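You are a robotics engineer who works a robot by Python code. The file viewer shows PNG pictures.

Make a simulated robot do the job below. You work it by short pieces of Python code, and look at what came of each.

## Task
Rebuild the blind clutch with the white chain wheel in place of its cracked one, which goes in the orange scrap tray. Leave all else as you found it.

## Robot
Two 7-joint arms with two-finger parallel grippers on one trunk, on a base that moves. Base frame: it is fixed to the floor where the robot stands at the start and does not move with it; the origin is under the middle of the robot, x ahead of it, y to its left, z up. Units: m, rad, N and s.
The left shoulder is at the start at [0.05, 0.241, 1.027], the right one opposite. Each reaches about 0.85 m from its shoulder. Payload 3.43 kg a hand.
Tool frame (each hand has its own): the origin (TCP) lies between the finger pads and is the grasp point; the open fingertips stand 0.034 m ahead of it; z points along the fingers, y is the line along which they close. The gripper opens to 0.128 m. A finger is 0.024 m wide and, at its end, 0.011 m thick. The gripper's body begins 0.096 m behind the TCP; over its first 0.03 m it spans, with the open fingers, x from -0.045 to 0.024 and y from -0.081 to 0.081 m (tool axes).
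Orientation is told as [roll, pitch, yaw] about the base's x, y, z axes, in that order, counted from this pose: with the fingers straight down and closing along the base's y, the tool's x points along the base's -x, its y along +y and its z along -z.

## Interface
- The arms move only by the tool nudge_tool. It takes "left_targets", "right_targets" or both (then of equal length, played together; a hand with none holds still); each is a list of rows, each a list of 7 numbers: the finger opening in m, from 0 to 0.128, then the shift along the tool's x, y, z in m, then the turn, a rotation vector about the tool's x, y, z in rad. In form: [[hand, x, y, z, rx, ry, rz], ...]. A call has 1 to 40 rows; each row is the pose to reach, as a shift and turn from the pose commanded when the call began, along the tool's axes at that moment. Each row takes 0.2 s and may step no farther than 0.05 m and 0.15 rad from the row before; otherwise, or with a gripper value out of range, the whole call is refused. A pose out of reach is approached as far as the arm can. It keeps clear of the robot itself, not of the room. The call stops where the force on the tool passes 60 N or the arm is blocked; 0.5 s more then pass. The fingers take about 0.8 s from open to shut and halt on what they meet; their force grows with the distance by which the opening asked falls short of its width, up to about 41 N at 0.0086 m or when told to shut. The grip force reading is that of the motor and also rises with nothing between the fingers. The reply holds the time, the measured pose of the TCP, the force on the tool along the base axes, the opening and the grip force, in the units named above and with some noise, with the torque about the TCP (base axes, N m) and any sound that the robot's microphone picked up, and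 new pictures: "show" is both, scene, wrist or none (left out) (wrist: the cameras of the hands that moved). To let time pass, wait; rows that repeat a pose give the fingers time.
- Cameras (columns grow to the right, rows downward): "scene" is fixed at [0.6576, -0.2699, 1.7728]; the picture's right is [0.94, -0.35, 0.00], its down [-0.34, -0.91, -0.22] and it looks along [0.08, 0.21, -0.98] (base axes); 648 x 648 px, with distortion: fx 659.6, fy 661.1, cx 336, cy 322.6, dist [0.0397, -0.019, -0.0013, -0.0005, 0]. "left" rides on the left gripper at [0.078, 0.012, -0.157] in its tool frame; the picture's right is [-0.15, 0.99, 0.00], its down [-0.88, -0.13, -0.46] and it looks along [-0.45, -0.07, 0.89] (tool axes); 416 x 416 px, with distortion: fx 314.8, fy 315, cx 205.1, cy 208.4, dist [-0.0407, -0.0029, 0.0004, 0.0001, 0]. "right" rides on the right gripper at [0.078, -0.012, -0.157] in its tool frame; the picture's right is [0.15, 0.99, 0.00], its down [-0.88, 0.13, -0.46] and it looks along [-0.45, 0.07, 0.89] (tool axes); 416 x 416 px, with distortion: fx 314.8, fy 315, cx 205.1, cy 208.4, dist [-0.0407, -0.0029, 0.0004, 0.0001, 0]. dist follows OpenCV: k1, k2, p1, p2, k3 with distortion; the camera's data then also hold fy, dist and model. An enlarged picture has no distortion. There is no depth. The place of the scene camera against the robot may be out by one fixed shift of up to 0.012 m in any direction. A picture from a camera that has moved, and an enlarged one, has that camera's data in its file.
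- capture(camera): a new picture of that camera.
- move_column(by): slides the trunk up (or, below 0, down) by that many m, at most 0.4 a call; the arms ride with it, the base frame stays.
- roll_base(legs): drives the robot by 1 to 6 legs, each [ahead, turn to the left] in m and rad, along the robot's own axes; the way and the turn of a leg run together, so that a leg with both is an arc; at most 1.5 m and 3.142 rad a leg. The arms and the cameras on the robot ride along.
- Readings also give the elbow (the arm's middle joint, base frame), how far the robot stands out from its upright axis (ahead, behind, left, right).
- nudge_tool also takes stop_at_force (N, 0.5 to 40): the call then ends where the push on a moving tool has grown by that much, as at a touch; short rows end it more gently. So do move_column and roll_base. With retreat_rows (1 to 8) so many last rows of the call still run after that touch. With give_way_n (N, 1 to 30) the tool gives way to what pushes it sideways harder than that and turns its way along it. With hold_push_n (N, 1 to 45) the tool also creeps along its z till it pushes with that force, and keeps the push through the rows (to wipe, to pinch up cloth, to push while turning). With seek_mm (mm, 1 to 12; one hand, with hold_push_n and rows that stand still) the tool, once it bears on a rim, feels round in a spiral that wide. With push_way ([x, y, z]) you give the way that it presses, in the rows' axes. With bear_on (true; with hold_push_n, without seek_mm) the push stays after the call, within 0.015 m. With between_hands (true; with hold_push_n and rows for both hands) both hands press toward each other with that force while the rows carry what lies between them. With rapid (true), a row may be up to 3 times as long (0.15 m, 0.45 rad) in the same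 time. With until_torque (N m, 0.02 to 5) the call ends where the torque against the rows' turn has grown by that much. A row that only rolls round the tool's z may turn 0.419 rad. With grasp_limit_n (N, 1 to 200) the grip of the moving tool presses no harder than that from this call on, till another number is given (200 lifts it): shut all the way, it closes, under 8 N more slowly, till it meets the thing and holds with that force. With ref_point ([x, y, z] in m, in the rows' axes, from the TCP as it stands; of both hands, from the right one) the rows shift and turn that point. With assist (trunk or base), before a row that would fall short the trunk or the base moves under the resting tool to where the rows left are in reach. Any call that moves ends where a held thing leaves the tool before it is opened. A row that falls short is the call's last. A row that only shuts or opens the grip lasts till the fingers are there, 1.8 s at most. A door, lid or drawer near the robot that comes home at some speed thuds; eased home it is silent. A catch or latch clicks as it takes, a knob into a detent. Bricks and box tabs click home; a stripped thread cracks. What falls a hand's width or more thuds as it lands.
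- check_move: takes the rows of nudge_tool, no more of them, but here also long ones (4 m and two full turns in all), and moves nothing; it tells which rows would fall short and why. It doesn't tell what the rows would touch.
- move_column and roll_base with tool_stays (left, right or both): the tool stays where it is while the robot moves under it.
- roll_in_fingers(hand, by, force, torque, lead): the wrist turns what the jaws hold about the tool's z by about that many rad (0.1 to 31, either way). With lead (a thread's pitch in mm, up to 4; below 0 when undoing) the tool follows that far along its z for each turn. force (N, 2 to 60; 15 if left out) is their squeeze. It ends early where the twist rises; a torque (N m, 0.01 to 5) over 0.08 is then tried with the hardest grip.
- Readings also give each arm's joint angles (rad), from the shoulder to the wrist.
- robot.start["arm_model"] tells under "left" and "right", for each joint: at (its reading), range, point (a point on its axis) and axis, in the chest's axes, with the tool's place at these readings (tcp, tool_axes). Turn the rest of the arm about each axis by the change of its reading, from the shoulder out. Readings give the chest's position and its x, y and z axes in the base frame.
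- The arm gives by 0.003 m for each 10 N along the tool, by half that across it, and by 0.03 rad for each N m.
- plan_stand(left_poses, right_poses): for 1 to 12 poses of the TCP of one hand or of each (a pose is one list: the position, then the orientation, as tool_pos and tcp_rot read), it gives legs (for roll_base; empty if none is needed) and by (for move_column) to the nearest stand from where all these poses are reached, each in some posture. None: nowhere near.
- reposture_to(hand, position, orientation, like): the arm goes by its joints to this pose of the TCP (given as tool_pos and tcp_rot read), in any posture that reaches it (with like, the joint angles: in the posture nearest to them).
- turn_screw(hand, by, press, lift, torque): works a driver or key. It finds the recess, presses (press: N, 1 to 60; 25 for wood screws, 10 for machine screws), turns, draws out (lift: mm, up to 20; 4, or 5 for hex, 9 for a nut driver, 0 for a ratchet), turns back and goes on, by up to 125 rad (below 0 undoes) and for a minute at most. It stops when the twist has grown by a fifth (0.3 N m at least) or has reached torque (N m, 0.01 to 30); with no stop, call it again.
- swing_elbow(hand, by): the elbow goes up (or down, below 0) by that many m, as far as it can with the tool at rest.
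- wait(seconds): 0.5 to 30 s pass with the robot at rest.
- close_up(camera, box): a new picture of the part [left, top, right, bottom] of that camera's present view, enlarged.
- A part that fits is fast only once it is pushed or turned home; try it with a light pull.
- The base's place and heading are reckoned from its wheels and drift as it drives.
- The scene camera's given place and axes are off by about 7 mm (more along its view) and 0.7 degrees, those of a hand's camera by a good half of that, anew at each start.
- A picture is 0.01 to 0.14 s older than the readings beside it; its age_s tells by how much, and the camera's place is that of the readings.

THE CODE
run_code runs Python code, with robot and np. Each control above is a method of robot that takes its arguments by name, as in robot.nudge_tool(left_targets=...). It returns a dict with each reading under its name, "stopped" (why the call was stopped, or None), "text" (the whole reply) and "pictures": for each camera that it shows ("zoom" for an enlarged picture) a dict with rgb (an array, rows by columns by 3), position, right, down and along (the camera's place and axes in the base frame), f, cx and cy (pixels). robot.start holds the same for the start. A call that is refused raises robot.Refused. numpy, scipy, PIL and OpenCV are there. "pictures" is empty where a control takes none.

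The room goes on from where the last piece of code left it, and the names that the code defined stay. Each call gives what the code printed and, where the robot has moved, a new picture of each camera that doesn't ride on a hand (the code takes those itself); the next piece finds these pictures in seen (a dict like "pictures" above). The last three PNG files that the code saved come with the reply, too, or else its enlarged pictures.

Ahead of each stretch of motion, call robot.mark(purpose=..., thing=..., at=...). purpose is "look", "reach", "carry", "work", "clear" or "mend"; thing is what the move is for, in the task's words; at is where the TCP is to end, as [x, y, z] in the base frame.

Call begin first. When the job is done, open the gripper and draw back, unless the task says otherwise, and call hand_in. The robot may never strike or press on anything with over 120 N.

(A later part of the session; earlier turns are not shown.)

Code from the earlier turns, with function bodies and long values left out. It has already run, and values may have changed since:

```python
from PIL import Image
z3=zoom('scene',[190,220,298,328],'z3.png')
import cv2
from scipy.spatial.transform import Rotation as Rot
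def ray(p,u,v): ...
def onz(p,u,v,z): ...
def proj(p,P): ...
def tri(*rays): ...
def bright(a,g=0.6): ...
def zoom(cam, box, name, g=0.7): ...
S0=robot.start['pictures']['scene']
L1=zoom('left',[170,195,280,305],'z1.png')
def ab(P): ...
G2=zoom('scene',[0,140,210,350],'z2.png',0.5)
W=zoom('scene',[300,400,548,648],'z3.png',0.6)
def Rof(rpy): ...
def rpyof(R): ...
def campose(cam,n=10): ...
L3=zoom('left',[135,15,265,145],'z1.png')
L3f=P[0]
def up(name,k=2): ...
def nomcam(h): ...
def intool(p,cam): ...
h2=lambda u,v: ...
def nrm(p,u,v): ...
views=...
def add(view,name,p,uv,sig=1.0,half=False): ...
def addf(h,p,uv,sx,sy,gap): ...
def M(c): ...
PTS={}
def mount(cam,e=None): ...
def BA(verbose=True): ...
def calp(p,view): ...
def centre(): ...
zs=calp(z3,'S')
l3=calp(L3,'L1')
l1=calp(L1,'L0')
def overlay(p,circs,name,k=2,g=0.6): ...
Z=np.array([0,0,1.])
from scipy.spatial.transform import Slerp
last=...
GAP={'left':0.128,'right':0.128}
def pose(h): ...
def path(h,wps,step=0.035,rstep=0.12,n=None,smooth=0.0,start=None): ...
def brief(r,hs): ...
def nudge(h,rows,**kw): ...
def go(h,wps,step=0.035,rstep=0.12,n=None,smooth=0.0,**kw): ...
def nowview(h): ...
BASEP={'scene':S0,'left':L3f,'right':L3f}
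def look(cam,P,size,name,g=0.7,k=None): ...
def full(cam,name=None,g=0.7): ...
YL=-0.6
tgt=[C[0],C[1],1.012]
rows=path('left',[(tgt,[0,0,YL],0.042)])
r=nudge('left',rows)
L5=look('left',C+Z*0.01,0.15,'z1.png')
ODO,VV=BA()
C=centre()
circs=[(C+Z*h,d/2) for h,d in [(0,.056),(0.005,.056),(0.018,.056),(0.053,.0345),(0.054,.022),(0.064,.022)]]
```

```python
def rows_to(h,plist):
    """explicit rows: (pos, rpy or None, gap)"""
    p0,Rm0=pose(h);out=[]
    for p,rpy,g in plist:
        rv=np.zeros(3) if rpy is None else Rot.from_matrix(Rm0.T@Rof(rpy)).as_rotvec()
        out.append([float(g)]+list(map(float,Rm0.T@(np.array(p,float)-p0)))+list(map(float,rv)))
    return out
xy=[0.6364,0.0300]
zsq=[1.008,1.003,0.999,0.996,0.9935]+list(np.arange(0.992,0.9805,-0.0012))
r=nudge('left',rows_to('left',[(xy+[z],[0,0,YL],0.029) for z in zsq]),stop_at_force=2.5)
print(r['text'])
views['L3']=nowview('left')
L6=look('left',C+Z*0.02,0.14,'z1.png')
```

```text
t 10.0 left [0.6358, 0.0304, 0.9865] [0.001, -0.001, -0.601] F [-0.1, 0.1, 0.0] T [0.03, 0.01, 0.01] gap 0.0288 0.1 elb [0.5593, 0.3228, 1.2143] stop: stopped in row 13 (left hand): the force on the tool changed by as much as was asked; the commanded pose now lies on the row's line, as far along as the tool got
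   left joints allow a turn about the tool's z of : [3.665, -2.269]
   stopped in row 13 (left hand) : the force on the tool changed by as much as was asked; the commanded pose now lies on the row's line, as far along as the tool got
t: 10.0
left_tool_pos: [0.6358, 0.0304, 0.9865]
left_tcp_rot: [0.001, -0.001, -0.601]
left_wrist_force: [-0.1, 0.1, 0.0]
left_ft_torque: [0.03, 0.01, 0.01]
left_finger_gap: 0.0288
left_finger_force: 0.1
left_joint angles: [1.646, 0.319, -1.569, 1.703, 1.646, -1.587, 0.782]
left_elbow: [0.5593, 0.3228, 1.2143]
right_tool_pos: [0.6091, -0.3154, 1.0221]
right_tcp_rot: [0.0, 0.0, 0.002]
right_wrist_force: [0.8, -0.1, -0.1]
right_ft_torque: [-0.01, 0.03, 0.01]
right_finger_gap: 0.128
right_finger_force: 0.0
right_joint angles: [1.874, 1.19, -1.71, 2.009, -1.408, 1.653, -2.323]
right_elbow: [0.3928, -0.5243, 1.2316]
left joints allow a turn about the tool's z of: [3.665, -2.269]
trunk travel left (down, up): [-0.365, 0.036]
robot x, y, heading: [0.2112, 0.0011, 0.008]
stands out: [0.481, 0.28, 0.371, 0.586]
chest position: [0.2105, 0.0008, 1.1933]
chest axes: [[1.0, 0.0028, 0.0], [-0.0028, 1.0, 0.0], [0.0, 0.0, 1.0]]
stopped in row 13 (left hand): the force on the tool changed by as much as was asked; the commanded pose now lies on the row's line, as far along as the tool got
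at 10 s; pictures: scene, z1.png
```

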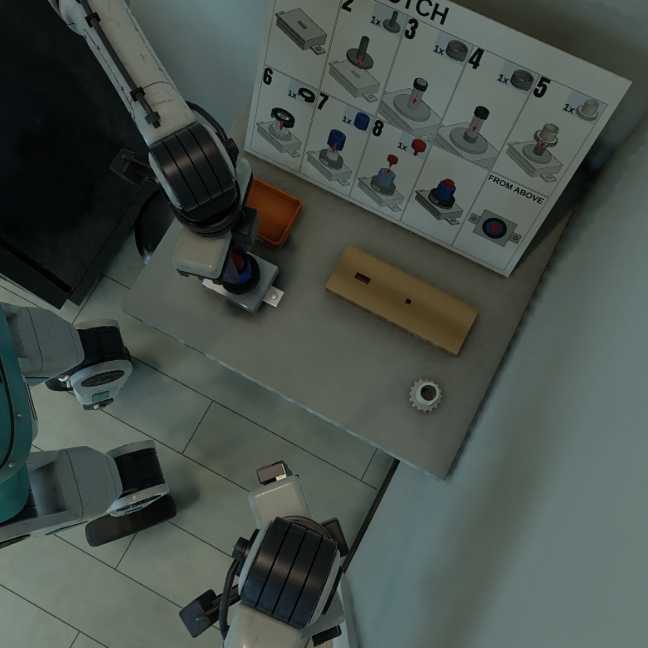

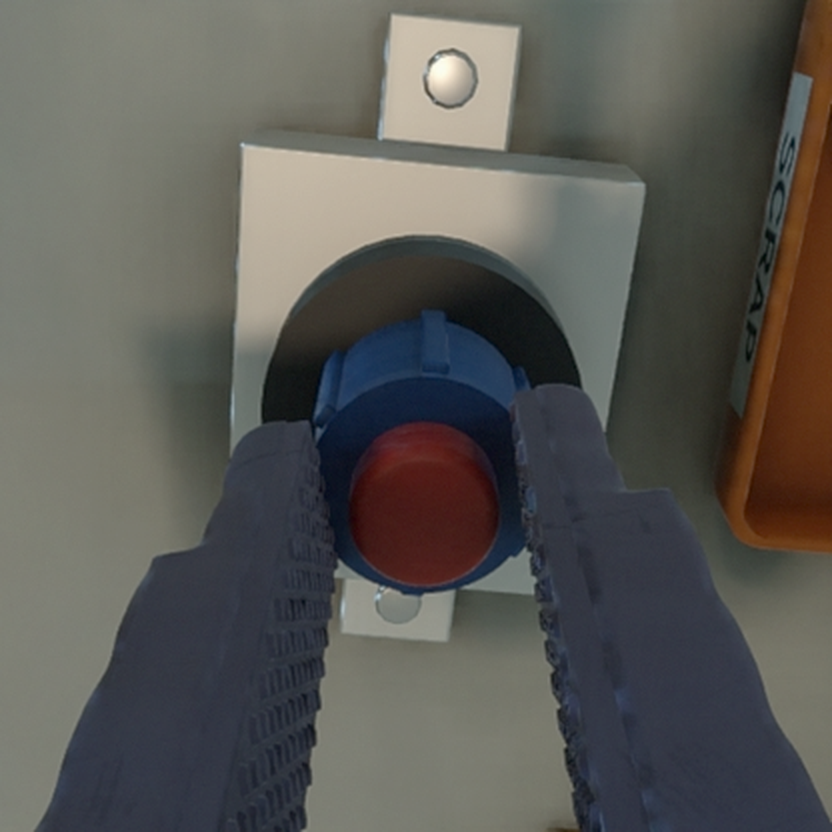

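```python
for k,uv in dict(FL=(242,144),BL=(646,183),boltL=(450.5,78),earFL=(391,14),earBL=(521,27),earFR=(340,632),earBR=(448,641)).items():
    add('L3',k,L6,uv,half=True)
r=nudge('left',[[0.024,0,0,-0.0006,0,0,0],[0.0,0,0,-0.0006,0,0,0]])
PIN_HOME=(np.array(last['left_tool_pos']),np.array(last['left_tcp_rot']))
Lpin0=look('left',C+Z*0.035,0.10,'z1.png')
robot.mark(purpose='work',thing='red pin of the blind clutch',at=[0.636,0.030,1.02])
r=nudge('left',[[0.0,0,0,-z,0,0,0] for z in [0.001,0.0025,0.004,0.0055,0.007]],stop_at_force=30)
Lpin1=look('left',C+Z*0.035,0.10,'z2.png')
```

```text
t 10.9 left [0.6358, 0.0305, 0.9866] [-0.001, -0.002, -0.599] F [2.5, 0.0, -0.7] T [-0.02, -0.11, 0.03] gap 0.0202 41.2 elb [0.558, 0.3228, 1.2161] stop: None
   left joints allow a turn about the tool's z of : [3.665, -2.269]
t 12.4 left [0.6361, 0.0293, 0.9928] [-0.001, 0.001, -0.601] F [1.3, -1.4, -1.3] T [-0.01, -0.02, -0.02] gap 0.0202 41.0 elb [0.559, 0.322, 1.2194] stop: None
   left joints allow a turn about the tool's z of : [3.665, -2.269]
at 12 s; pictures: scene, z1.png, z2.png
```

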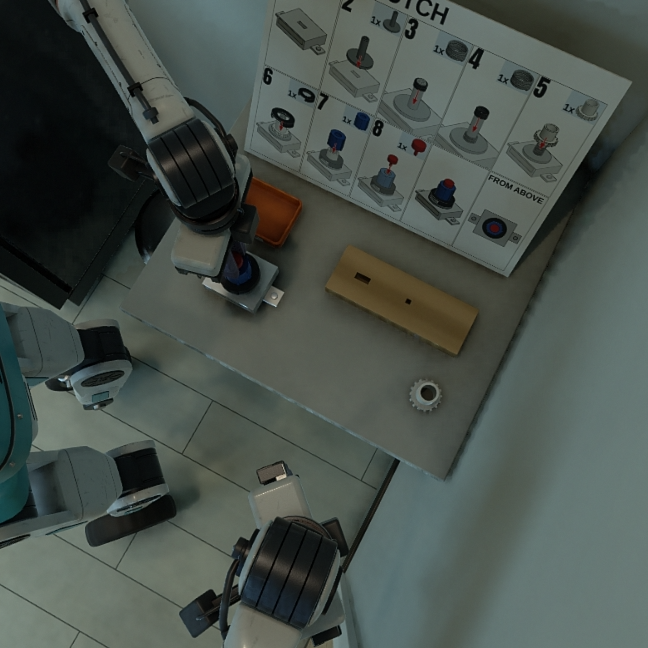

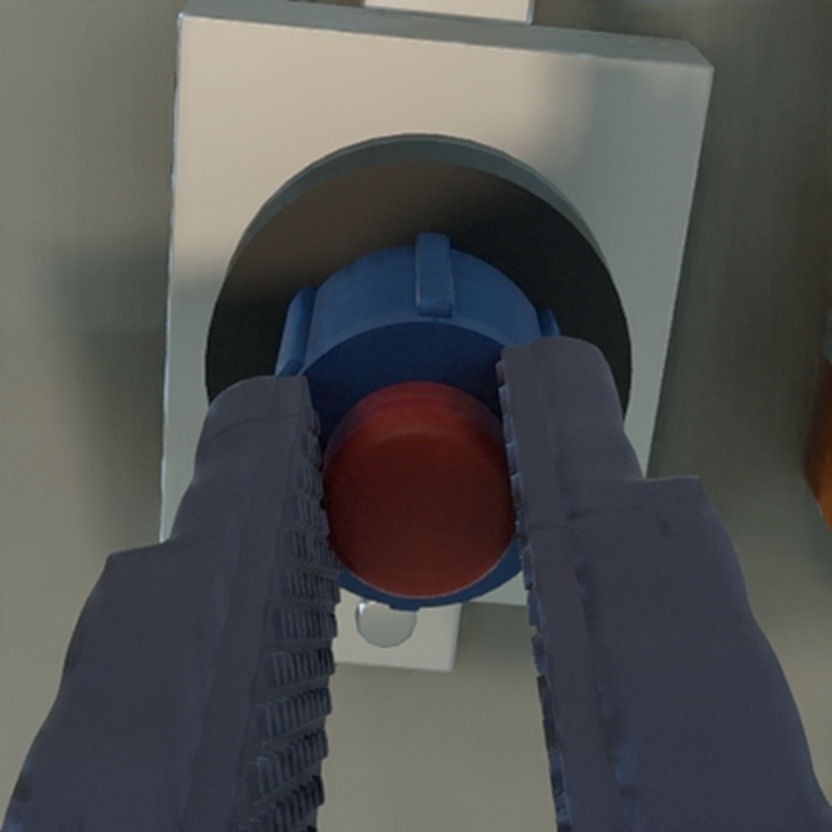

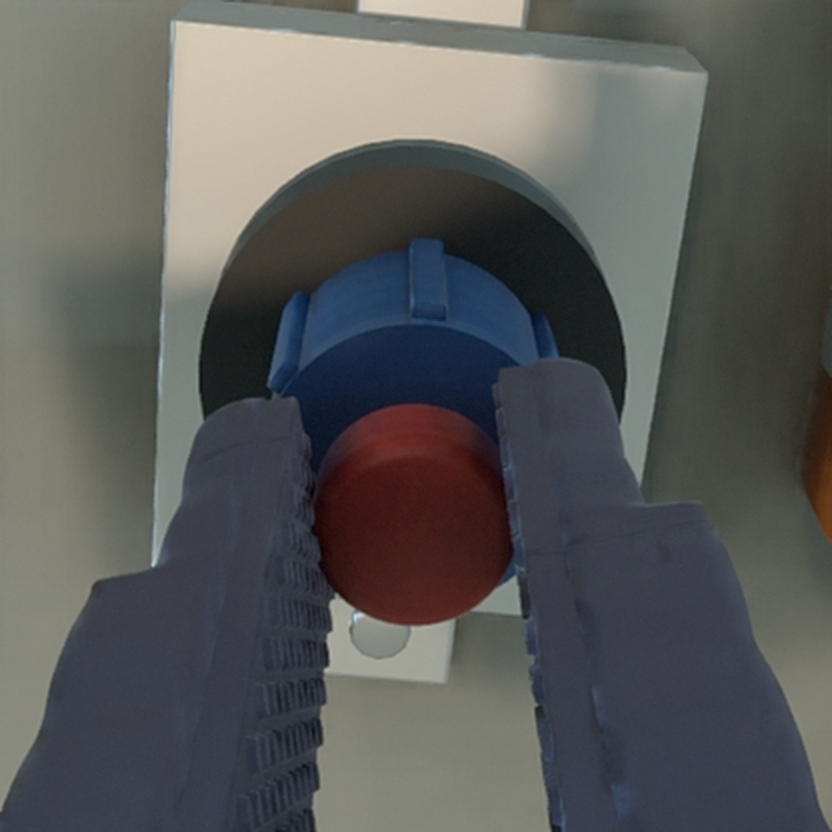

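```python
ODO,VV=BA(False);C=centre();print(C)
A=PTS['FR']-PTS['FL']+PTS['BR']-PTS['BL'];A[2]=0;A/=np.linalg.norm(A);B=np.cross(Z,A);C0=C.copy();print(A,B)
def fromab(a,b,z): p=C0+a*A+b*B;p[2]=z;return p
g2=calp(G2,'S');w=calp(W,'S')
for uv,z in [((240,512),0),((523,78),0),((230,455),0.1),((510,25),0.1)]: print('cab',ab(onz(g2,*uv,z)))
for uv,z in [((377,213),0.88),((484,0),0.88),((384,220),0.85),((262,162),0.08),((118,455),0.08),((100,438),0)]: print('wall',ab(onz(w,*uv,z)))
from scipy.spatial import cKDTree
def boxpts(x,y,z,s=0.008):
    g=[np.linspace(a,b,max(2,int((b-a)/s)+1)) for a,b in (x,y,z)];return np.stack(np.meshgrid(*g),-1).reshape(-1,3)
def handpts(h,p,rpy,gap=0.05):
    s=1 if h=='left' else -1
    P=np.vstack([boxpts((-.045,.026),(-.081,.081),(-.16,-.096)),boxpts((-.06,-.03),(-.025,.025),(-.17,-.11)),boxpts((.03,.11),(.012*s-.025,.012*s+.025),(-.2,-.14)),
       boxpts((-.05,.05),(-.05,.05),(-.28,-.16)),boxpts((-.014,.014),(-gap/2-.02,gap/2+.02),(-.096,.034))])
    return np.array(p)+P@Rof(rpy).T
def elbows(h,p,rpy):
    s=1 if h=='left' else -1
    sh=np.array(last['chest position'])+[0.05,0.2411*s,0];wr=np.array(p)-0.236*Rof(rpy)[:,2];d=np.linalg.norm(wr-sh);u=(wr-sh)/d
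    k=(0.3106**2-0.3007**2+d*d)/(2*d);rr=np.sqrt(max(0,0.3106**2-k*k));e1=np.cross(Z,u);e1/=np.linalg.norm(e1);e2=np.cross(u,e1)
    th=np.linspace(-np.pi/2,np.pi/2,19);return d,sh+k*u+rr*(np.outer(np.cos(th),e1*s)+np.outer(np.sin(th),e2))
l6=calp(L6,'L3')
for uv in [(435,366),(324,415)]:
    d=onz(l6,*uv,C[2]+0.05)-C;print('rib',np.degrees(np.arctan2(d[1],d[0])),np.hypot(*d[:2]))
YR=0.3
for wr,rpy in [((0.49,0.19,1.31),(0,-0.21,-1.2)),((0.48,0.19,1.31),(0,-0.25,-1.15)),((0.47,0.18,1.31),(0,-0.25,-1.1)),((0.47,0.18,1.31),(0,-0.25,-0.35)),((0.46,0.17,1.31),(0,-0.25,-1.05))]:
    p=np.array(wr)+0.236*Rof(rpy)[:,2];T=cKDTree(handpts('left',p,rpy,0.02));d,E=elbows('left',p,rpy)
    cl=[T.query(handpts('right',q,[0,0,YR],0.07))[0].min() for q in [fromab(0,0,0.94),fromab(0,0,1.04),fromab(-0.02,0.098,0.93),fromab(-0.02,0.098,1.02)]]
    cam=calp(L3f,('left',p,np.array(rpy),False))
    print(p,rpy,'d',round(d,3),'elbow a',min(ab(e)[0] for e in E).round(3),np.round(cl,3),proj(cam,[C,C+Z*0.05,C+Z*0.09]).round().tolist())
```

```text
[0.6363 0.0302 0.904 ]
[ 0.6703 -0.7421  0.    ] [ 0.7421  0.6703 -0.    ]
cab [-0.5891 -0.0968  0.    ]
cab [-0.582   0.3784  0.    ]
cab [-0.5767 -0.0634  0.1   ]
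cab [-0.5722  0.3853  0.1   ]
wall [ 0.3658 -0.114   0.88  ]
wall [0.3687 0.0074 0.88  ]
wall [ 0.3751 -0.1133  0.85  ]
wall [ 0.3699 -0.0659  0.08  ]
wall [ 0.3697 -0.3639  0.08  ]
wall [ 0.3538 -0.3671  0.    ]
rib 17.18629898404364 0.08533730008492206
rib -10.779660190403177 0.0736302754827332
[0.5078 0.1441 1.0792] (0, -0.21, -1.2) d 0.261 elbow a -0.492 [0.057 0.046 0.042 0.042] [[280.0, 200.0], [290.0, 227.0], [299.0, 253.0]]
[0.5039 0.1367 1.0813] (0, -0.25, -1.15) d 0.253 elbow a -0.496 [0.055 0.048 0.048 0.048] [[278.0, 191.0], [287.0, 218.0], [296.0, 244.0]]
[0.4965 0.128  1.0813] (0, -0.25, -1.1) d 0.246 elbow a -0.49 [0.059 0.047 0.056 0.054] [[281.0, 191.0], [290.0, 217.0], [299.0, 243.0]]
[0.5248 0.16   1.0813] (0, -0.25, -0.35) d 0.246 elbow a -0.49 [0.058 0.05  0.064 0.054] [[154.0, 206.0], [150.0, 234.0], [147.0, 260.0]]
[0.4891 0.1194 1.0813] (0, -0.25, -1.05) d 0.241 elbow a -0.483 [0.063 0.046 0.064 0.054] [[283.0, 190.0], [292.0, 217.0], [301.0, 243.0]]
at 12 s; pictures: none, as the robot has not moved
```

```python
for uv in [(435,366),(324,415)]:
    d=onz(l6,*h2(*uv),C[2]+0.05)-C;print('rib',np.degrees(np.arctan2(d[1],d[0])),np.hypot(*d[:2]))
PARK_R=[0,-0.25,-1.05];PARK=np.array([0.46,0.16,1.31])+0.236*Rof(PARK_R)[:,2];print(PARK)
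pl,Rl=pose('left')
up1=np.array([0.6361,0.0298,1.02])
lr=rows_to('left',[([0.6361,0.0297,z],None,0) for z in [0.997,1.004,1.014]])
# onward: rounded corner
def absrows(h,rows,start=None):
    p0,Rm0=pose(h) if start is None else start
    return [(p0+Rm0@np.array(r[1:4]),rpyof(Rm0@Rot.from_rotvec(r[4:7]).as_matrix()),r[0]) for r in rows]
st=(np.array([0.6361,0.0297,1.014]),Rl)
more=absrows('left',path('left',[([0.6361,0.0297,1.035],None,0),(PARK,PARK_R,0)],n=8,smooth=0.6,start=st),st)
lr+=rows_to('left',more)
rr=path('right',[([0.636,0.030,1.008],[0,0,YR],0.052)],n=13)
lr+=[lr[-1]]*(len(rr)-len(lr))
for (p,e,g),(q,f,gg) in zip(absrows('left',lr),absrows('right',rr)):
    print(p,q,round(cKDTree(handpts('left',p,e,.02)).query(handpts('right',q,f,gg))[0].min(),3),min(ab(x)[0] for x in elbows('left',p,e)[1]).round(3),max(ab(x)[0] for x in elbows('right',q,f)[1]).round(3))
print(robot.check_move(left_targets=lr,right_targets=rr)['text'])
```

```text
rib 132.05179308428552 0.018663167949325345
rib -170.61491553594425 0.018312708617795503
[0.4891 0.1094 1.0813]
[0.6361 0.0297 0.997 ] [ 0.6104 -0.3008  1.0217] 0.156 -0.268 0.252
[0.6361 0.0297 1.004 ] [ 0.6125 -0.2744  1.0206] 0.13 -0.269 0.256
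[0.6361 0.0297 1.014 ] [ 0.6147 -0.2451  1.0194] 0.1 -0.27 0.26
[0.635  0.0303 1.0274] [ 0.617  -0.2159  1.0182] 0.071 -0.273 0.261
[0.6198 0.0385 1.04  ] [ 0.6193 -0.1866  1.017 ] 0.055 -0.292 0.259
[0.5957 0.0516 1.0477] [ 0.6215 -0.1573  1.0158] 0.049 -0.321 0.255
[0.5715 0.0647 1.0554] [ 0.6238 -0.1281  1.0145] 0.059 -0.352 0.249
[0.5472 0.0778 1.063 ] [ 0.626  -0.0988  1.0133] 0.062 -0.384 0.24
[0.523  0.091  1.0706] [ 0.6283 -0.0695  1.0121] 0.072 -0.418 0.229
[0.5012 0.1028 1.0775] [ 0.6306 -0.0403  1.0109] 0.077 -0.452 0.215
[0.4891 0.1094 1.0813] [ 0.6328 -0.011   1.0097] 0.073 -0.471 0.199
[0.4891 0.1094 1.0813] [0.6349 0.0154 1.0086] 0.052 -0.471 0.183
[0.4891 0.1094 1.0813] [0.636 0.03  1.008] 0.041 -0.471 0.173
every row is in reach
at 12 s; pictures: scene
```

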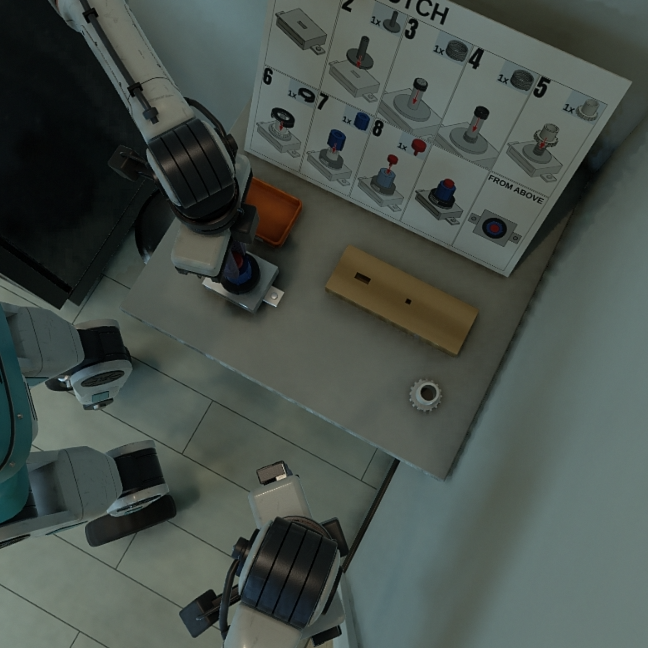

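```python
l3=calp(L3,'L1')
rb=np.array([onz(l3,*h2(*uv),C[2]+0.05) for uv in [(333,359),(466,382),(513,519),(428,628),(296,600),(246,471)]]);rb-=rb.mean(0)
ang=np.degrees(np.arctan2(rb[:,1],rb[:,0]))%60;print(ang)
YR=float(np.radians(ang.mean()));print(YR)
assert 0.1<YR<0.3
rr=[[0.128,0,0,0,0,0,0]]*2+path('right',[([0.636,0.030,1.008],[0,0,YR],0.052)],n=12)
lr=lr[:11];lr+=[lr[-1]]*(len(rr)-len(lr))
def both(lr,rr,**kw):
    r=robot.nudge_tool(left_targets=lr,right_targets=rr,**kw);last.update(r);GAP['left']=lr[-1][0];GAP['right']=rr[-1][0];brief(r,['left','right']);return r
robot.mark(purpose='reach',thing='blue sleeve of the blind clutch (left hand lifts the red pin aside)',at=[0.636,0.030,0.965])
r=both(lr,rr)
views['L4']=nowview('left');views['R1']=nowview('right')
L7=look('left',C+Z*0.02,0.15,'z1.png');R1=look('right',C+Z*0.01,0.15,'z2.png');full('left');
```

```text
[11.41   12.7801 12.4779 12.069  10.9644 12.2782]
0.20938042613898436
t 15.6 left [0.4887, 0.1102, 1.0815] [0.001, -0.249, -1.048] F [0.3, -0.3, 0.1] T [0.0, 0.0, 0.02] gap 0.0202 41.1 elb [0.4828, 0.4516, 1.2421] stop: None
t 15.6 right [0.6351, 0.0306, 1.0107] [0.003, 0.005, 0.207] F [-0.2, 0.1, -0.3] T [-0.01, -0.02, -0.01] gap 0.052 0.1 elb [0.5634, -0.2627, 1.2553] stop: None
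   left joints allow a turn about the tool's z of : [3.665, -2.443]
   right joints allow a turn about the tool's z of : [5.411, -1.047]
   heard : pop
at 16 s; pictures: scene, z1.png, z2.png, left.png
```

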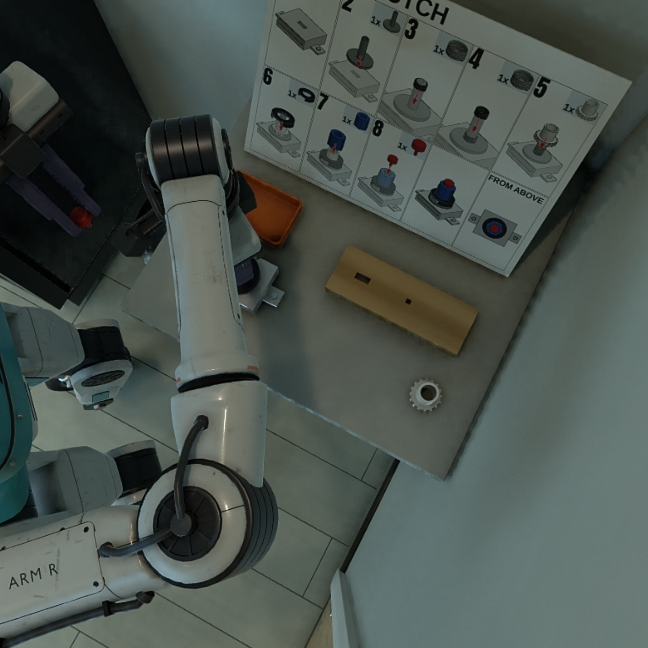

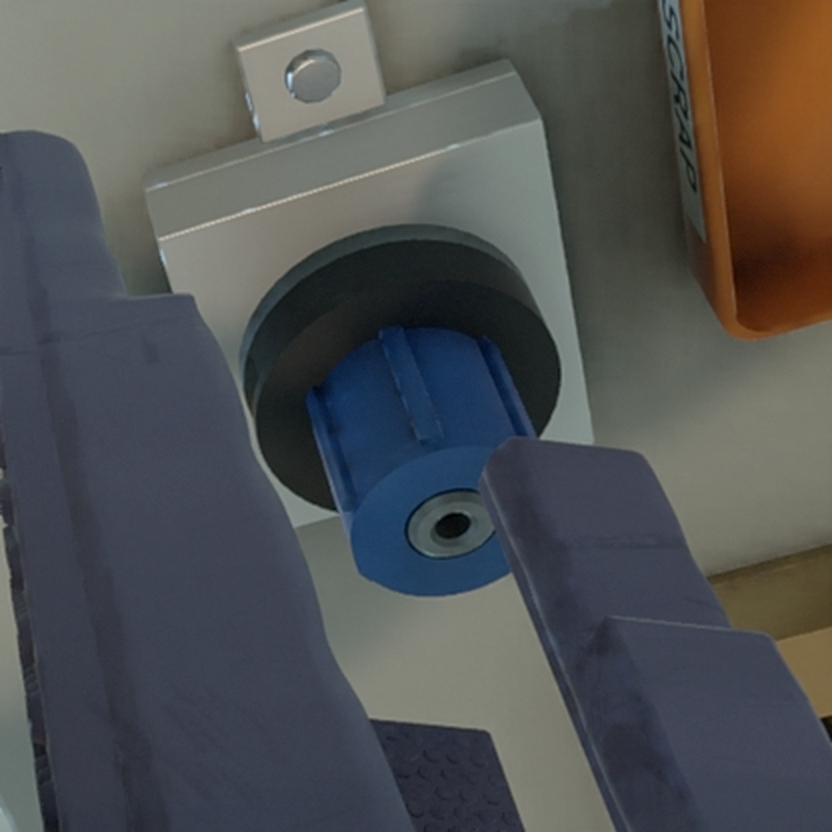

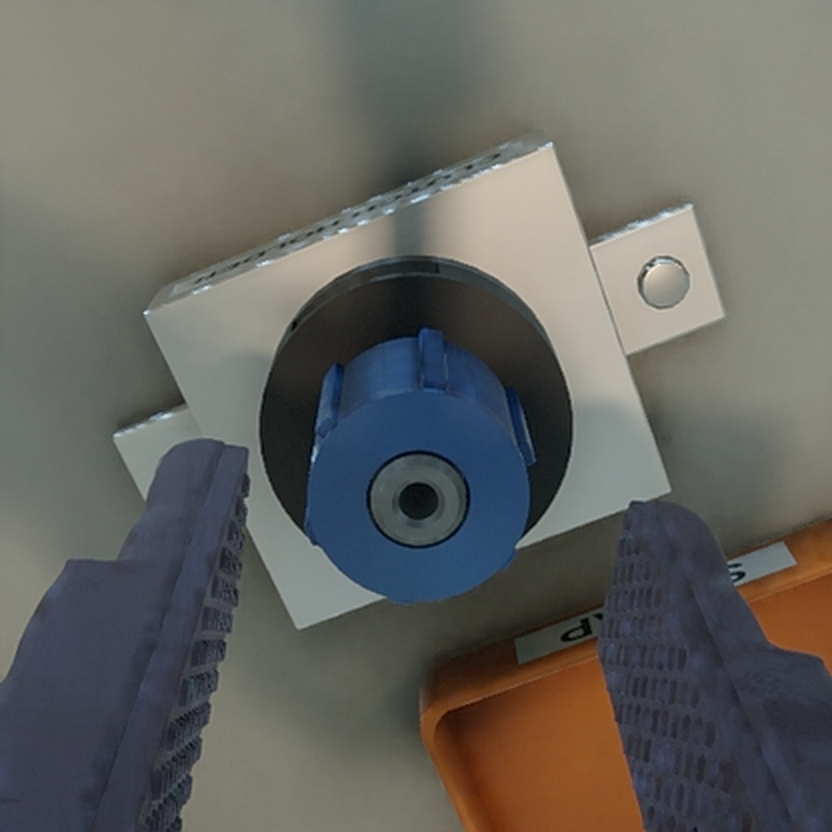

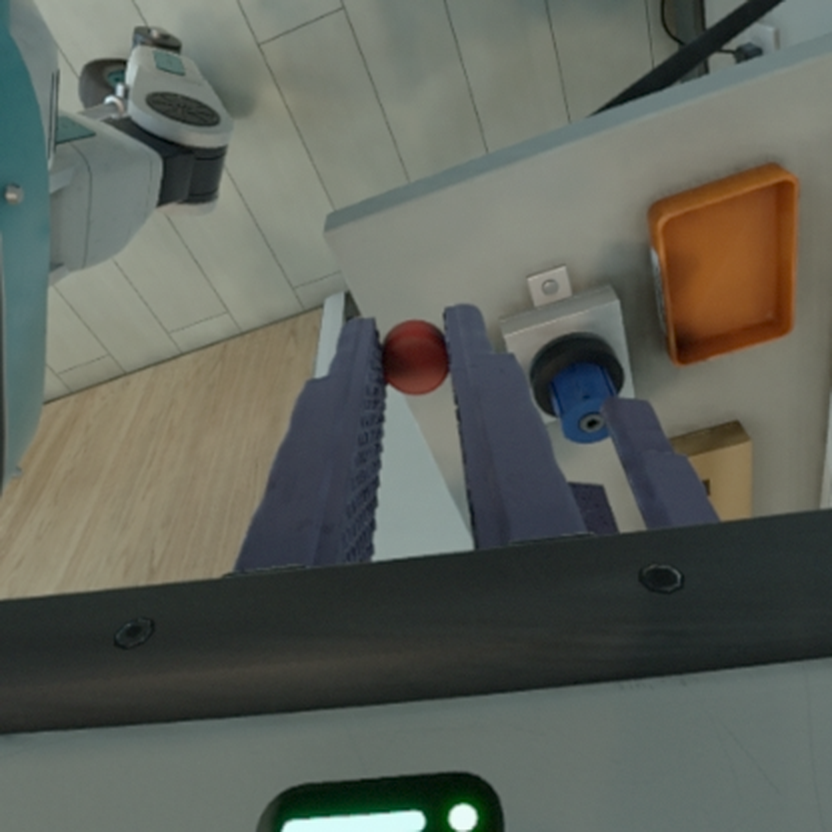

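```python
for k,uv in dict(FL=(157,238),BL=(542,118),boltL=(314,77),earFL=(237,49),earBL=(364,6)).items(): add('L4',k,L7,uv,half=True)
for k,uv in dict(FL=(553,143),FR=(144,314),BR=(299,630),BL=(671,492),boltL=(664,283),earFL=(693,205),earBL=(726,318),earFR=(112,436)).items(): add('R1',k,R1,uv,half=True)
add('L4','stud',L7,(453,524),half=True);add('R1','stud',R1,(418,500),half=True)
addf('right',R1,(249,447),1,-1,.052);addf('right',R1,(630,500),1,1,.052)
ODO,VV=BA();C=centre();print(C,VV)
circs=[(C+Z*h,d/2) for h,d in [(0,.0555),(0.005,.0555),(0.018,.0555),(0.018,.034),(0.052,.034),(0.052,.0155)]]
REF_L=look('left',C+Z*0.025,0.085,'z1.png');REF_R=look('right',C+Z*0.025,0.075,'z2.png')
overlay(REF_L,circs,'z1.png',2.4,.5);overlay(REF_R,circs,'z2.png',2.4,.5)
SP=look('scene',pose('left')[0]+pose('left')[1][:,2]*0.03,0.07,'z3.png',0.5)
```

```text
rms 0.4674905776741878 odo [ 0.0011 -0.0001  0.0016] ff [-0.0002  0.0009 -0.    ]
left [-0.0061 -0.0024  0.0001 -0.0024 -0.0018 -0.0038]
right [ 0.0003 -0.0022  0.0026 -0.0008 -0.0004  0.0024]
scene [ 0.0029  0.0086 -0.003   0.0043  0.0086 -0.0032]
BL [0.6357 0.0826 0.9016] [0.0003 0.0003 0.0009]
BR [0.689  0.0236 0.9016] [0.0004 0.0003 0.0009]
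FL [0.5843 0.0361 0.9016] [0.0003 0.0003 0.0009]
FR [ 0.6375 -0.0229  0.9016] [0.0004 0.0004 0.0009]
boltL [0.6017 0.0685 0.886 ] [0.0003 0.0003 0.001 ]
boltR [ 0.6711 -0.0087  0.8852] [0.0004 0.0004 0.0014]
earBL [0.604  0.0832 0.8841] [0.0003 0.0003 0.001 ]
earBR [ 0.6863 -0.008   0.8832] [0.0005 0.0004 0.0013]
earFL [0.5868 0.0678 0.884 ] [0.0003 0.0003 0.001 ]
earFR [ 0.6692 -0.0238  0.883 ] [0.0004 0.0004 0.0013]
hole [ 0.8399 -0.0838  0.9017] [0.0011 0.0008 0.0015]
rBL [0.7921 0.021  0.9016] [0.0009 0.0005 0.0015]
rFL [ 0.7406 -0.0253  0.9017] [0.0007 0.0005 0.0015]
slot [ 0.793  -0.0315  0.9017] [0.0009 0.0006 0.0015]
stud [0.6365 0.0298 0.9527] [0.0005 0.0003 0.001 ]
[0.6366 0.0299 0.9016] {'L0': array([ 0., -0., -0., -0.,  0.,  0.]), 'L1': array([ 0.0003, -0.0003,  0.0002, -0.0003, -0.0002, -0.0001]), 'L2': array([-0.0002,  0.0004, -0.    ,  0.0003,  0.0002, -0.    ]), 'L3': array([-0.0003, -0.0001, -0.0001, -0.    ,  0.0002,  0.0001]), 'L4': array([ 0.0002, -0.    ,  0.0001, -0.    , -0.0002,  0.    ]), 'R1': array([ 0.0001, -0.    , -0.0002,  0.    , -0.    ,  0.0001])}
at 16 s; pictures: z1.png, z2.png, z3.png
```

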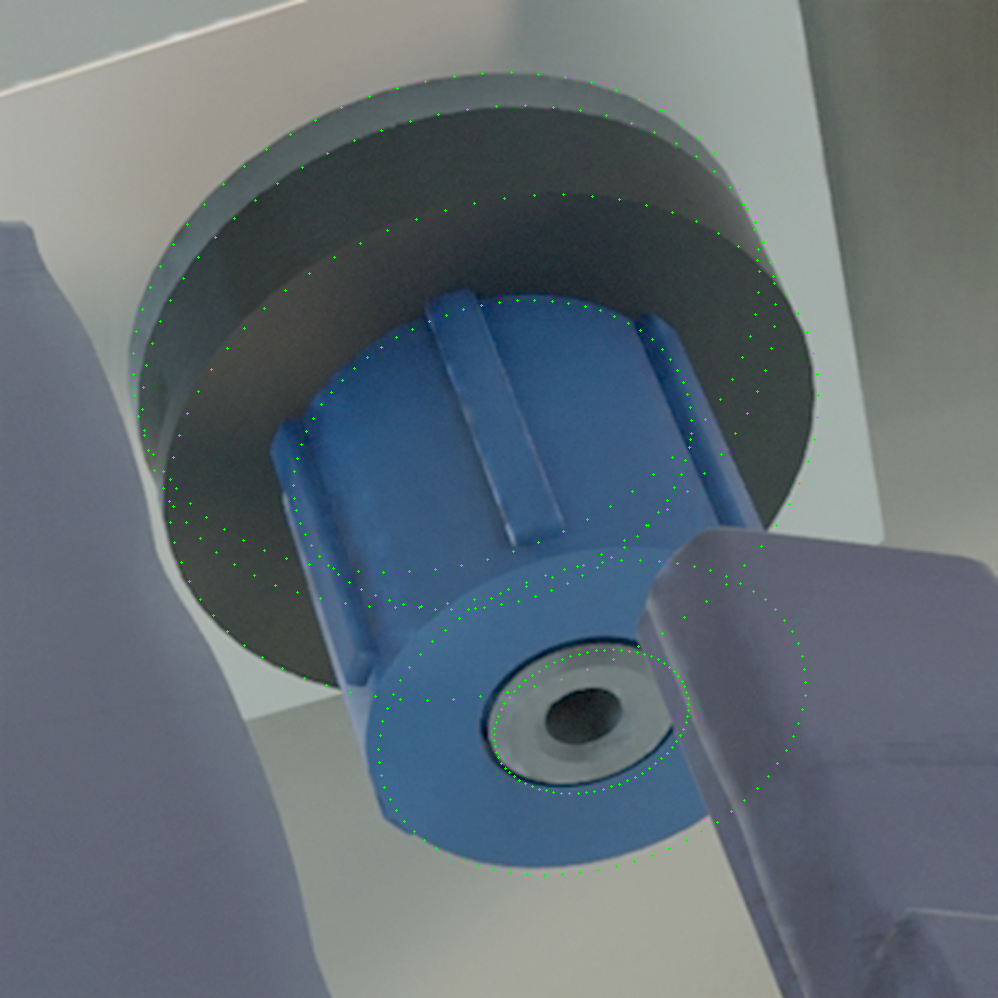

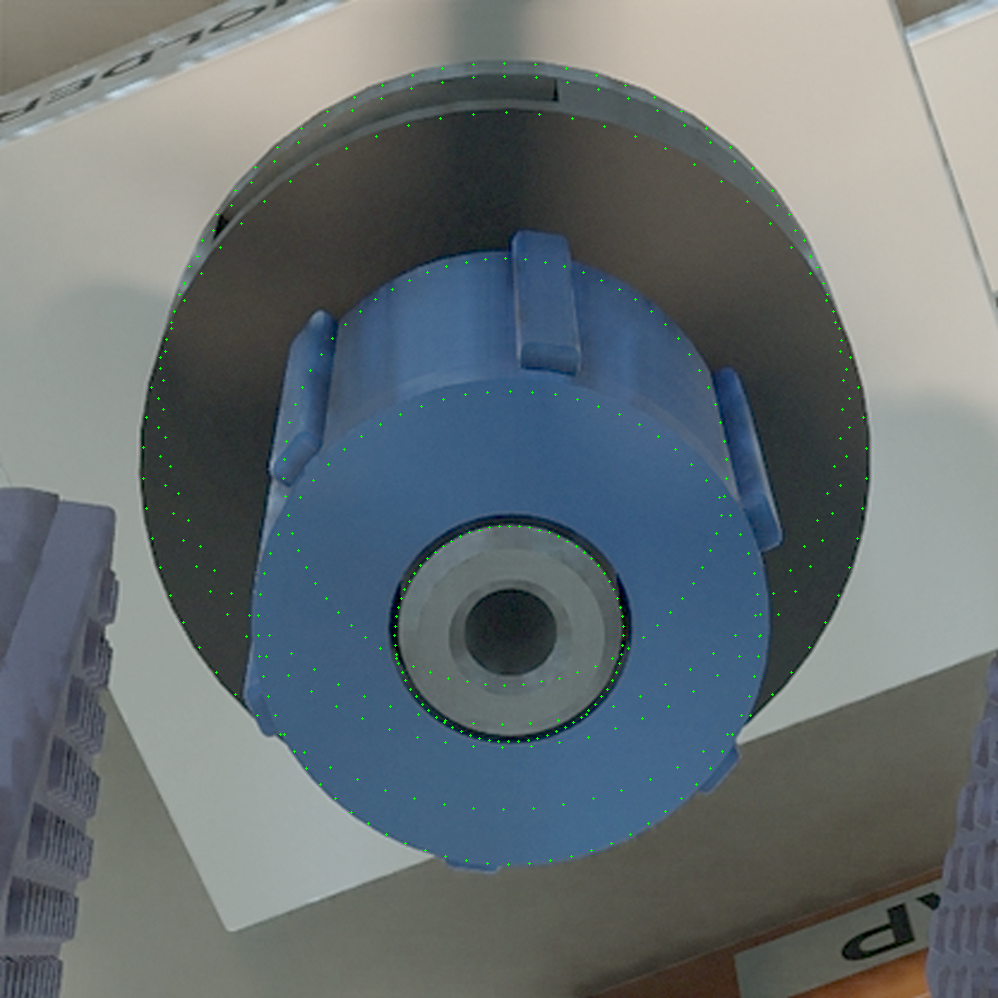

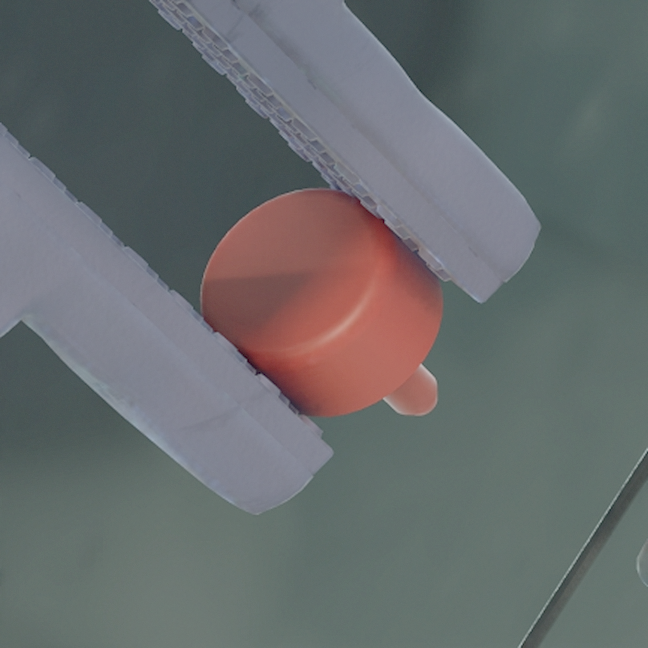

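```python
CMD={'right':(np.array([0.636,0.030,1.008]),Rof([0,0,YR])),'left':(PARK.copy(),Rof(PARK_R))}
def meas(h): return np.array(last[h+'_tool_pos'],float),Rof(last[h+'_tcp_rot'])
def pose(h): return CMD[h]
def track(h,rows,r,reset=False):
    p0,Rm0=CMD[h];row=rows[-1]
    p=p0+Rm0@np.array(row[1:4]);Rn=Rm0@Rot.from_rotvec(row[4:7]).as_matrix()
    if r['stopped'] or reset:
        m=meas(h)[0];P=[p0]+[p0+Rm0@np.array(x[1:4]) for x in rows]
        D=np.vstack([np.linspace(P[i],P[i+1],30) for i in range(len(P)-1)]);p=D[np.argmin(np.linalg.norm(D-m,axis=1))].copy()
        if reset: p[2]=m[2]
    CMD[h]=(p,Rn);GAP[h]=row[0]
    print('   cmd',p,'err mm',(meas(h)[0]-p)*1000)
def nudge(h,rows,**kw):
    r=robot.nudge_tool(**{h+'_targets':rows},**kw);last.update(r);brief(r,[h]);track(h,rows,r,'hold_push_n' in kw);return r
def both(lr,rr,**kw):
    r=robot.nudge_tool(left_targets=lr,right_targets=rr,**kw);last.update(r);brief(r,['left','right']);track('left',lr,r);track('right',rr,r);return r
AX=[0.6366,0.0299]
r=go('right',[(AX+[0.965],[0,0,YR],0.046)],step=0.018)
Ra=look('right',C+Z*0.03,0.12,'z1.png')
```

```text
t 16.8 right [0.6356, 0.03, 0.9664] [0.0, -0.004, 0.207] F [-0.2, -0.2, -0.4] T [-0.02, 0.01, -0.02] gap 0.0458 0.1 elb [0.5707, -0.2597, 1.2308] stop: None
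   right joints allow a turn about the tool's z of : [5.411, -1.047]
   cmd [0.6366 0.0299 0.965 ] err mm [-1.   0.1  1.4]
at 17 s; pictures: scene, z1.png
```

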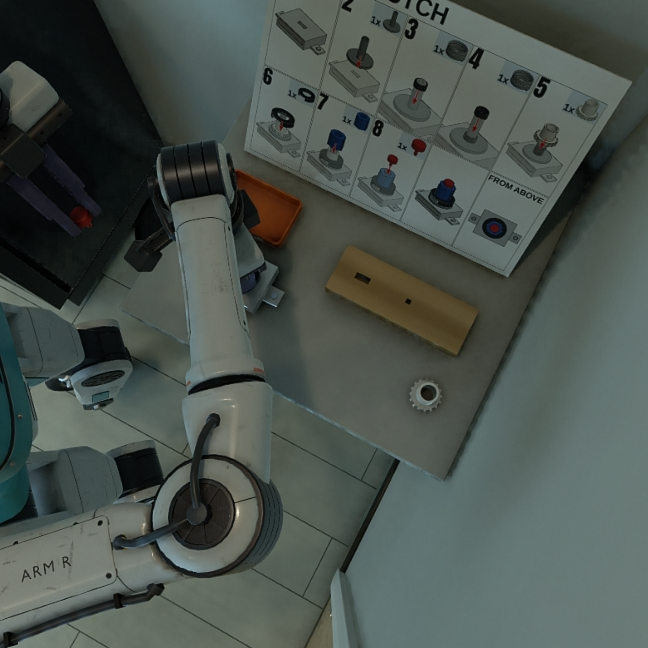

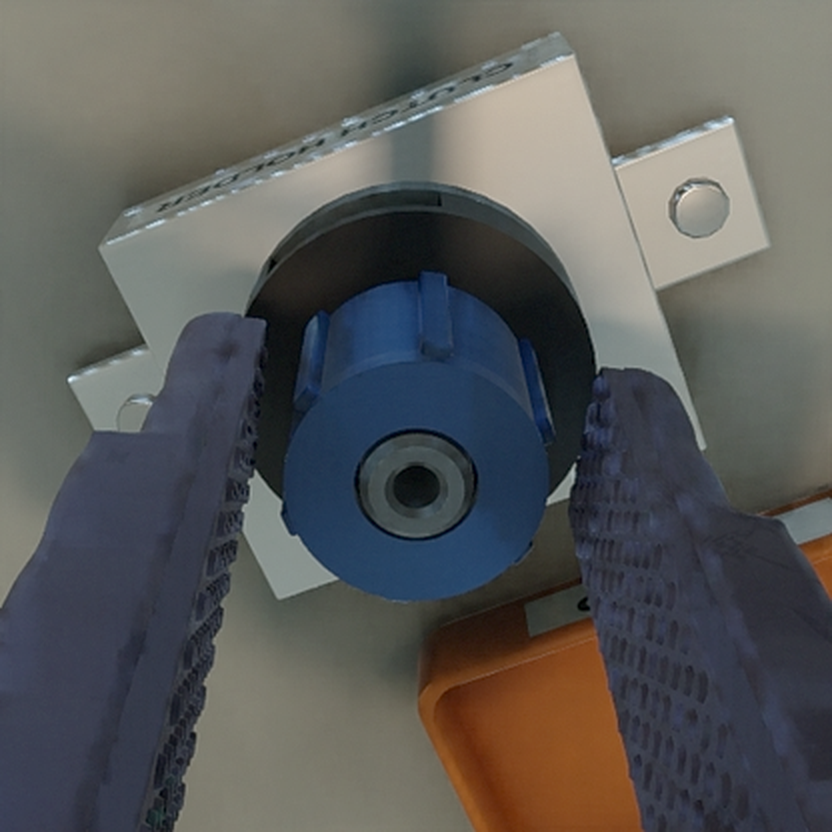

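```python
views['R2']=nowview('right')
for k,uv in dict(FL=(574,52),FR=(98,249),BR=(278,601),boltL=(699,208),earFL=(734,118),earBL=(771,246),earFR=(66,381),stud=(416,486)).items(): add('R2',k,Ra,uv,half=True)
r=nudge('right',[[0.0,0,0,0,0,0,0]],grasp_limit_n=25)
HOME={'sleeve':(meas('right')[0],np.array(last['right_tcp_rot']),CMD['right'][0].copy())}
INH={}
BOX=[150,130,270,250]
def inhand(name,h='right',box=BOX):
    p=zoom(h,box,name,0.6);up(name);return calp(p,nowview(h))
INH['sleeve0']=inhand('z1.png')
SL=fromab(0.20,-0.01,0.927)
robot.mark(purpose='carry',thing='blue sleeve of the blind clutch',at=[float(x) for x in SL])
r=nudge('right',rows_to('right',[(AX+[z],None,0) for z in [0.968,0.973,0.981,0.992,1.004,1.014]]),stop_at_force=25)
INH['sleeve1']=inhand('z2.png');La=look('left',C+Z*0.04,0.13,'z3.png',0.6)
```

```text
t 17.8 right [0.634, 0.0315, 0.9668] [0.0, -0.004, 0.207] F [0.5, -0.3, 0.7] T [0.0, 0.0, -0.02] gap 0.0347 23.2 elb [0.5697, -0.2627, 1.236] stop: None
   left_mean force : [-0.15, 0.04, -0.18]
   right_mean force : [0.05, -0.09, 0.17]
   right joints allow a turn about the tool's z of : [5.411, -1.047]
   cmd [0.6366 0.0299 0.965 ] err mm [-2.6  1.6  1.8]
t 20.4 right [0.636, 0.0302, 1.0155] [0.0, -0.004, 0.207] F [-0.1, -0.2, -0.8] T [0.04, -0.04, 0.02] gap 0.0347 23.1 elb [0.5654, -0.2612, 1.2602] stop: None
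   right joints allow a turn about the tool's z of : [5.411, -1.047]
   cmd [0.6366 0.0299 1.014 ] err mm [-0.6  0.3  1.5]
at 20 s; pictures: scene, z1.png, z2.png, z3.png
```

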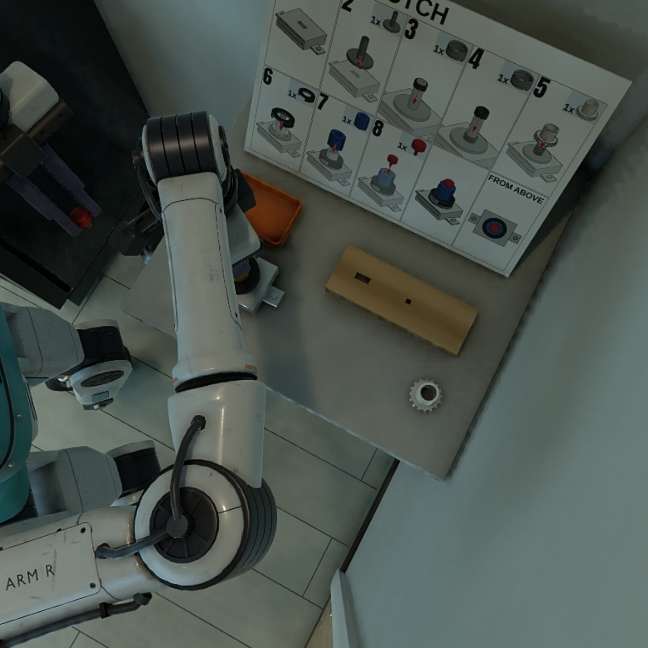

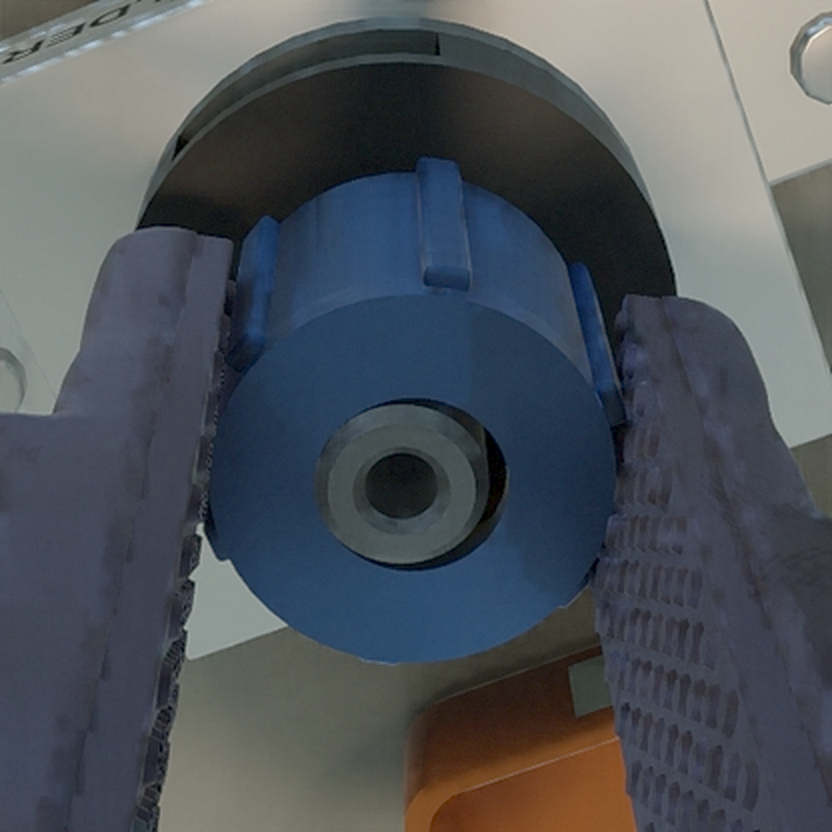

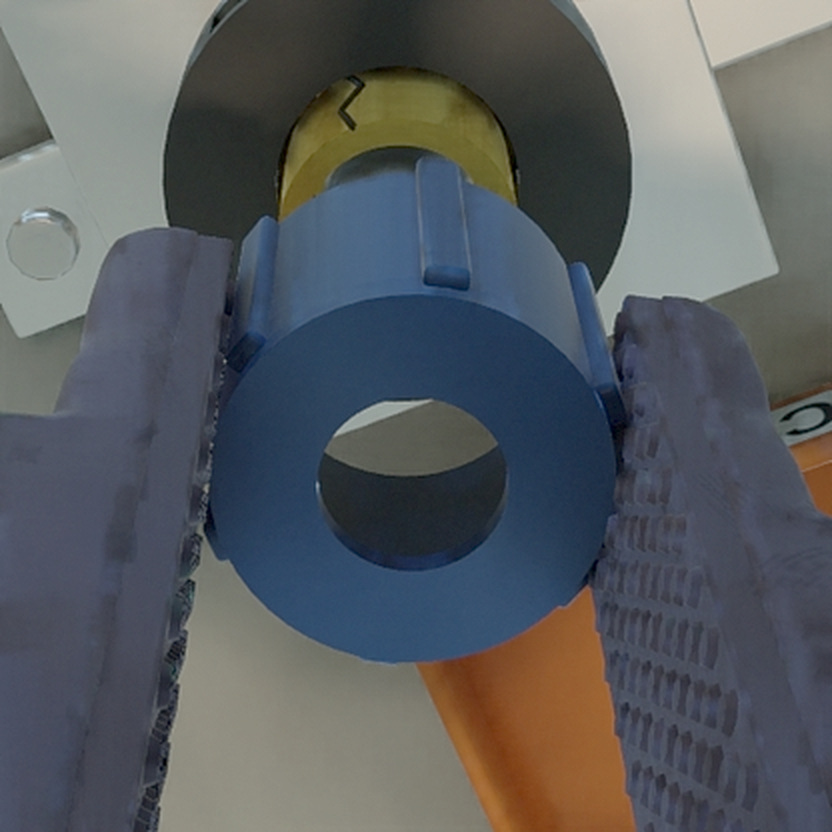

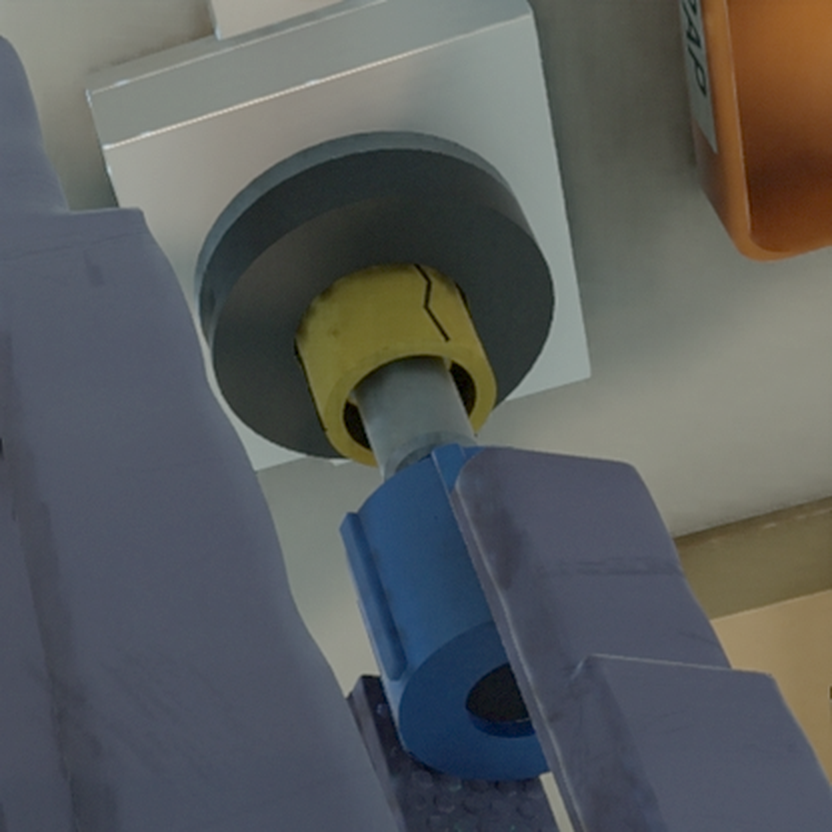

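```python
def down_to(h,z_end,gap,dz=0.0015,F=2.5,**kw):
    p=CMD[h][0];n=int(np.ceil((p[2]-z_end)/dz))
    return nudge(h,rows_to(h,[([p[0],p[1],z],None,gap) for z in np.linspace(p[2],z_end,n+1)[1:]]),stop_at_force=F,**kw)
r=go('right',[(fromab(0.07,-0.004,1.014),None,0),(fromab(0.195,-0.01,0.962),None,0),(fromab(0.20,-0.01,0.934),None,0)],smooth=0.8)
r=down_to('right',0.921,0)
SL_SET=(meas('right')[0],CMD['right'][0].copy())
views['R3']=nowview('right')
R3=full('right');INH['sleeve2']=inhand('z1.png')
```

```text
t 22.3 right [0.7631, -0.1231, 0.9366] [0.0, -0.004, 0.209] F [0.1, 0.1, -0.9] T [0.01, 0.0, 0.01] gap 0.0347 23.0 elb [0.554, -0.3407, 1.2057] stop: None
   right joints allow a turn about the tool's z of : [5.76, -0.524]
   cmd [ 0.7629 -0.1249  0.934 ] err mm [0.1721 1.8258 2.6   ]
t 24.4 right [0.7628, -0.1234, 0.927] [0.0, -0.004, 0.207] F [0.7, -0.2, 0.8] T [0.01, -0.02, -0.02] gap 0.0347 23.4 elb [0.5573, -0.3385, 1.2021] stop: stopped in row 8 (right hand): the force on the tool changed by as much as was asked; the commanded pose now lies on the row's line, as far along as the tool got
   right joints allow a turn about the tool's z of : [5.411, -0.524]
   stopped in row 8 (right hand) : the force on the tool changed by as much as was asked; the commanded pose now lies on the row's line, as far along as the tool got
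   cmd [ 0.7629 -0.1249  0.927 ] err mm [-0.1279  1.5258  0.023 ]
at 24 s; pictures: scene, right.png, z1.png
```

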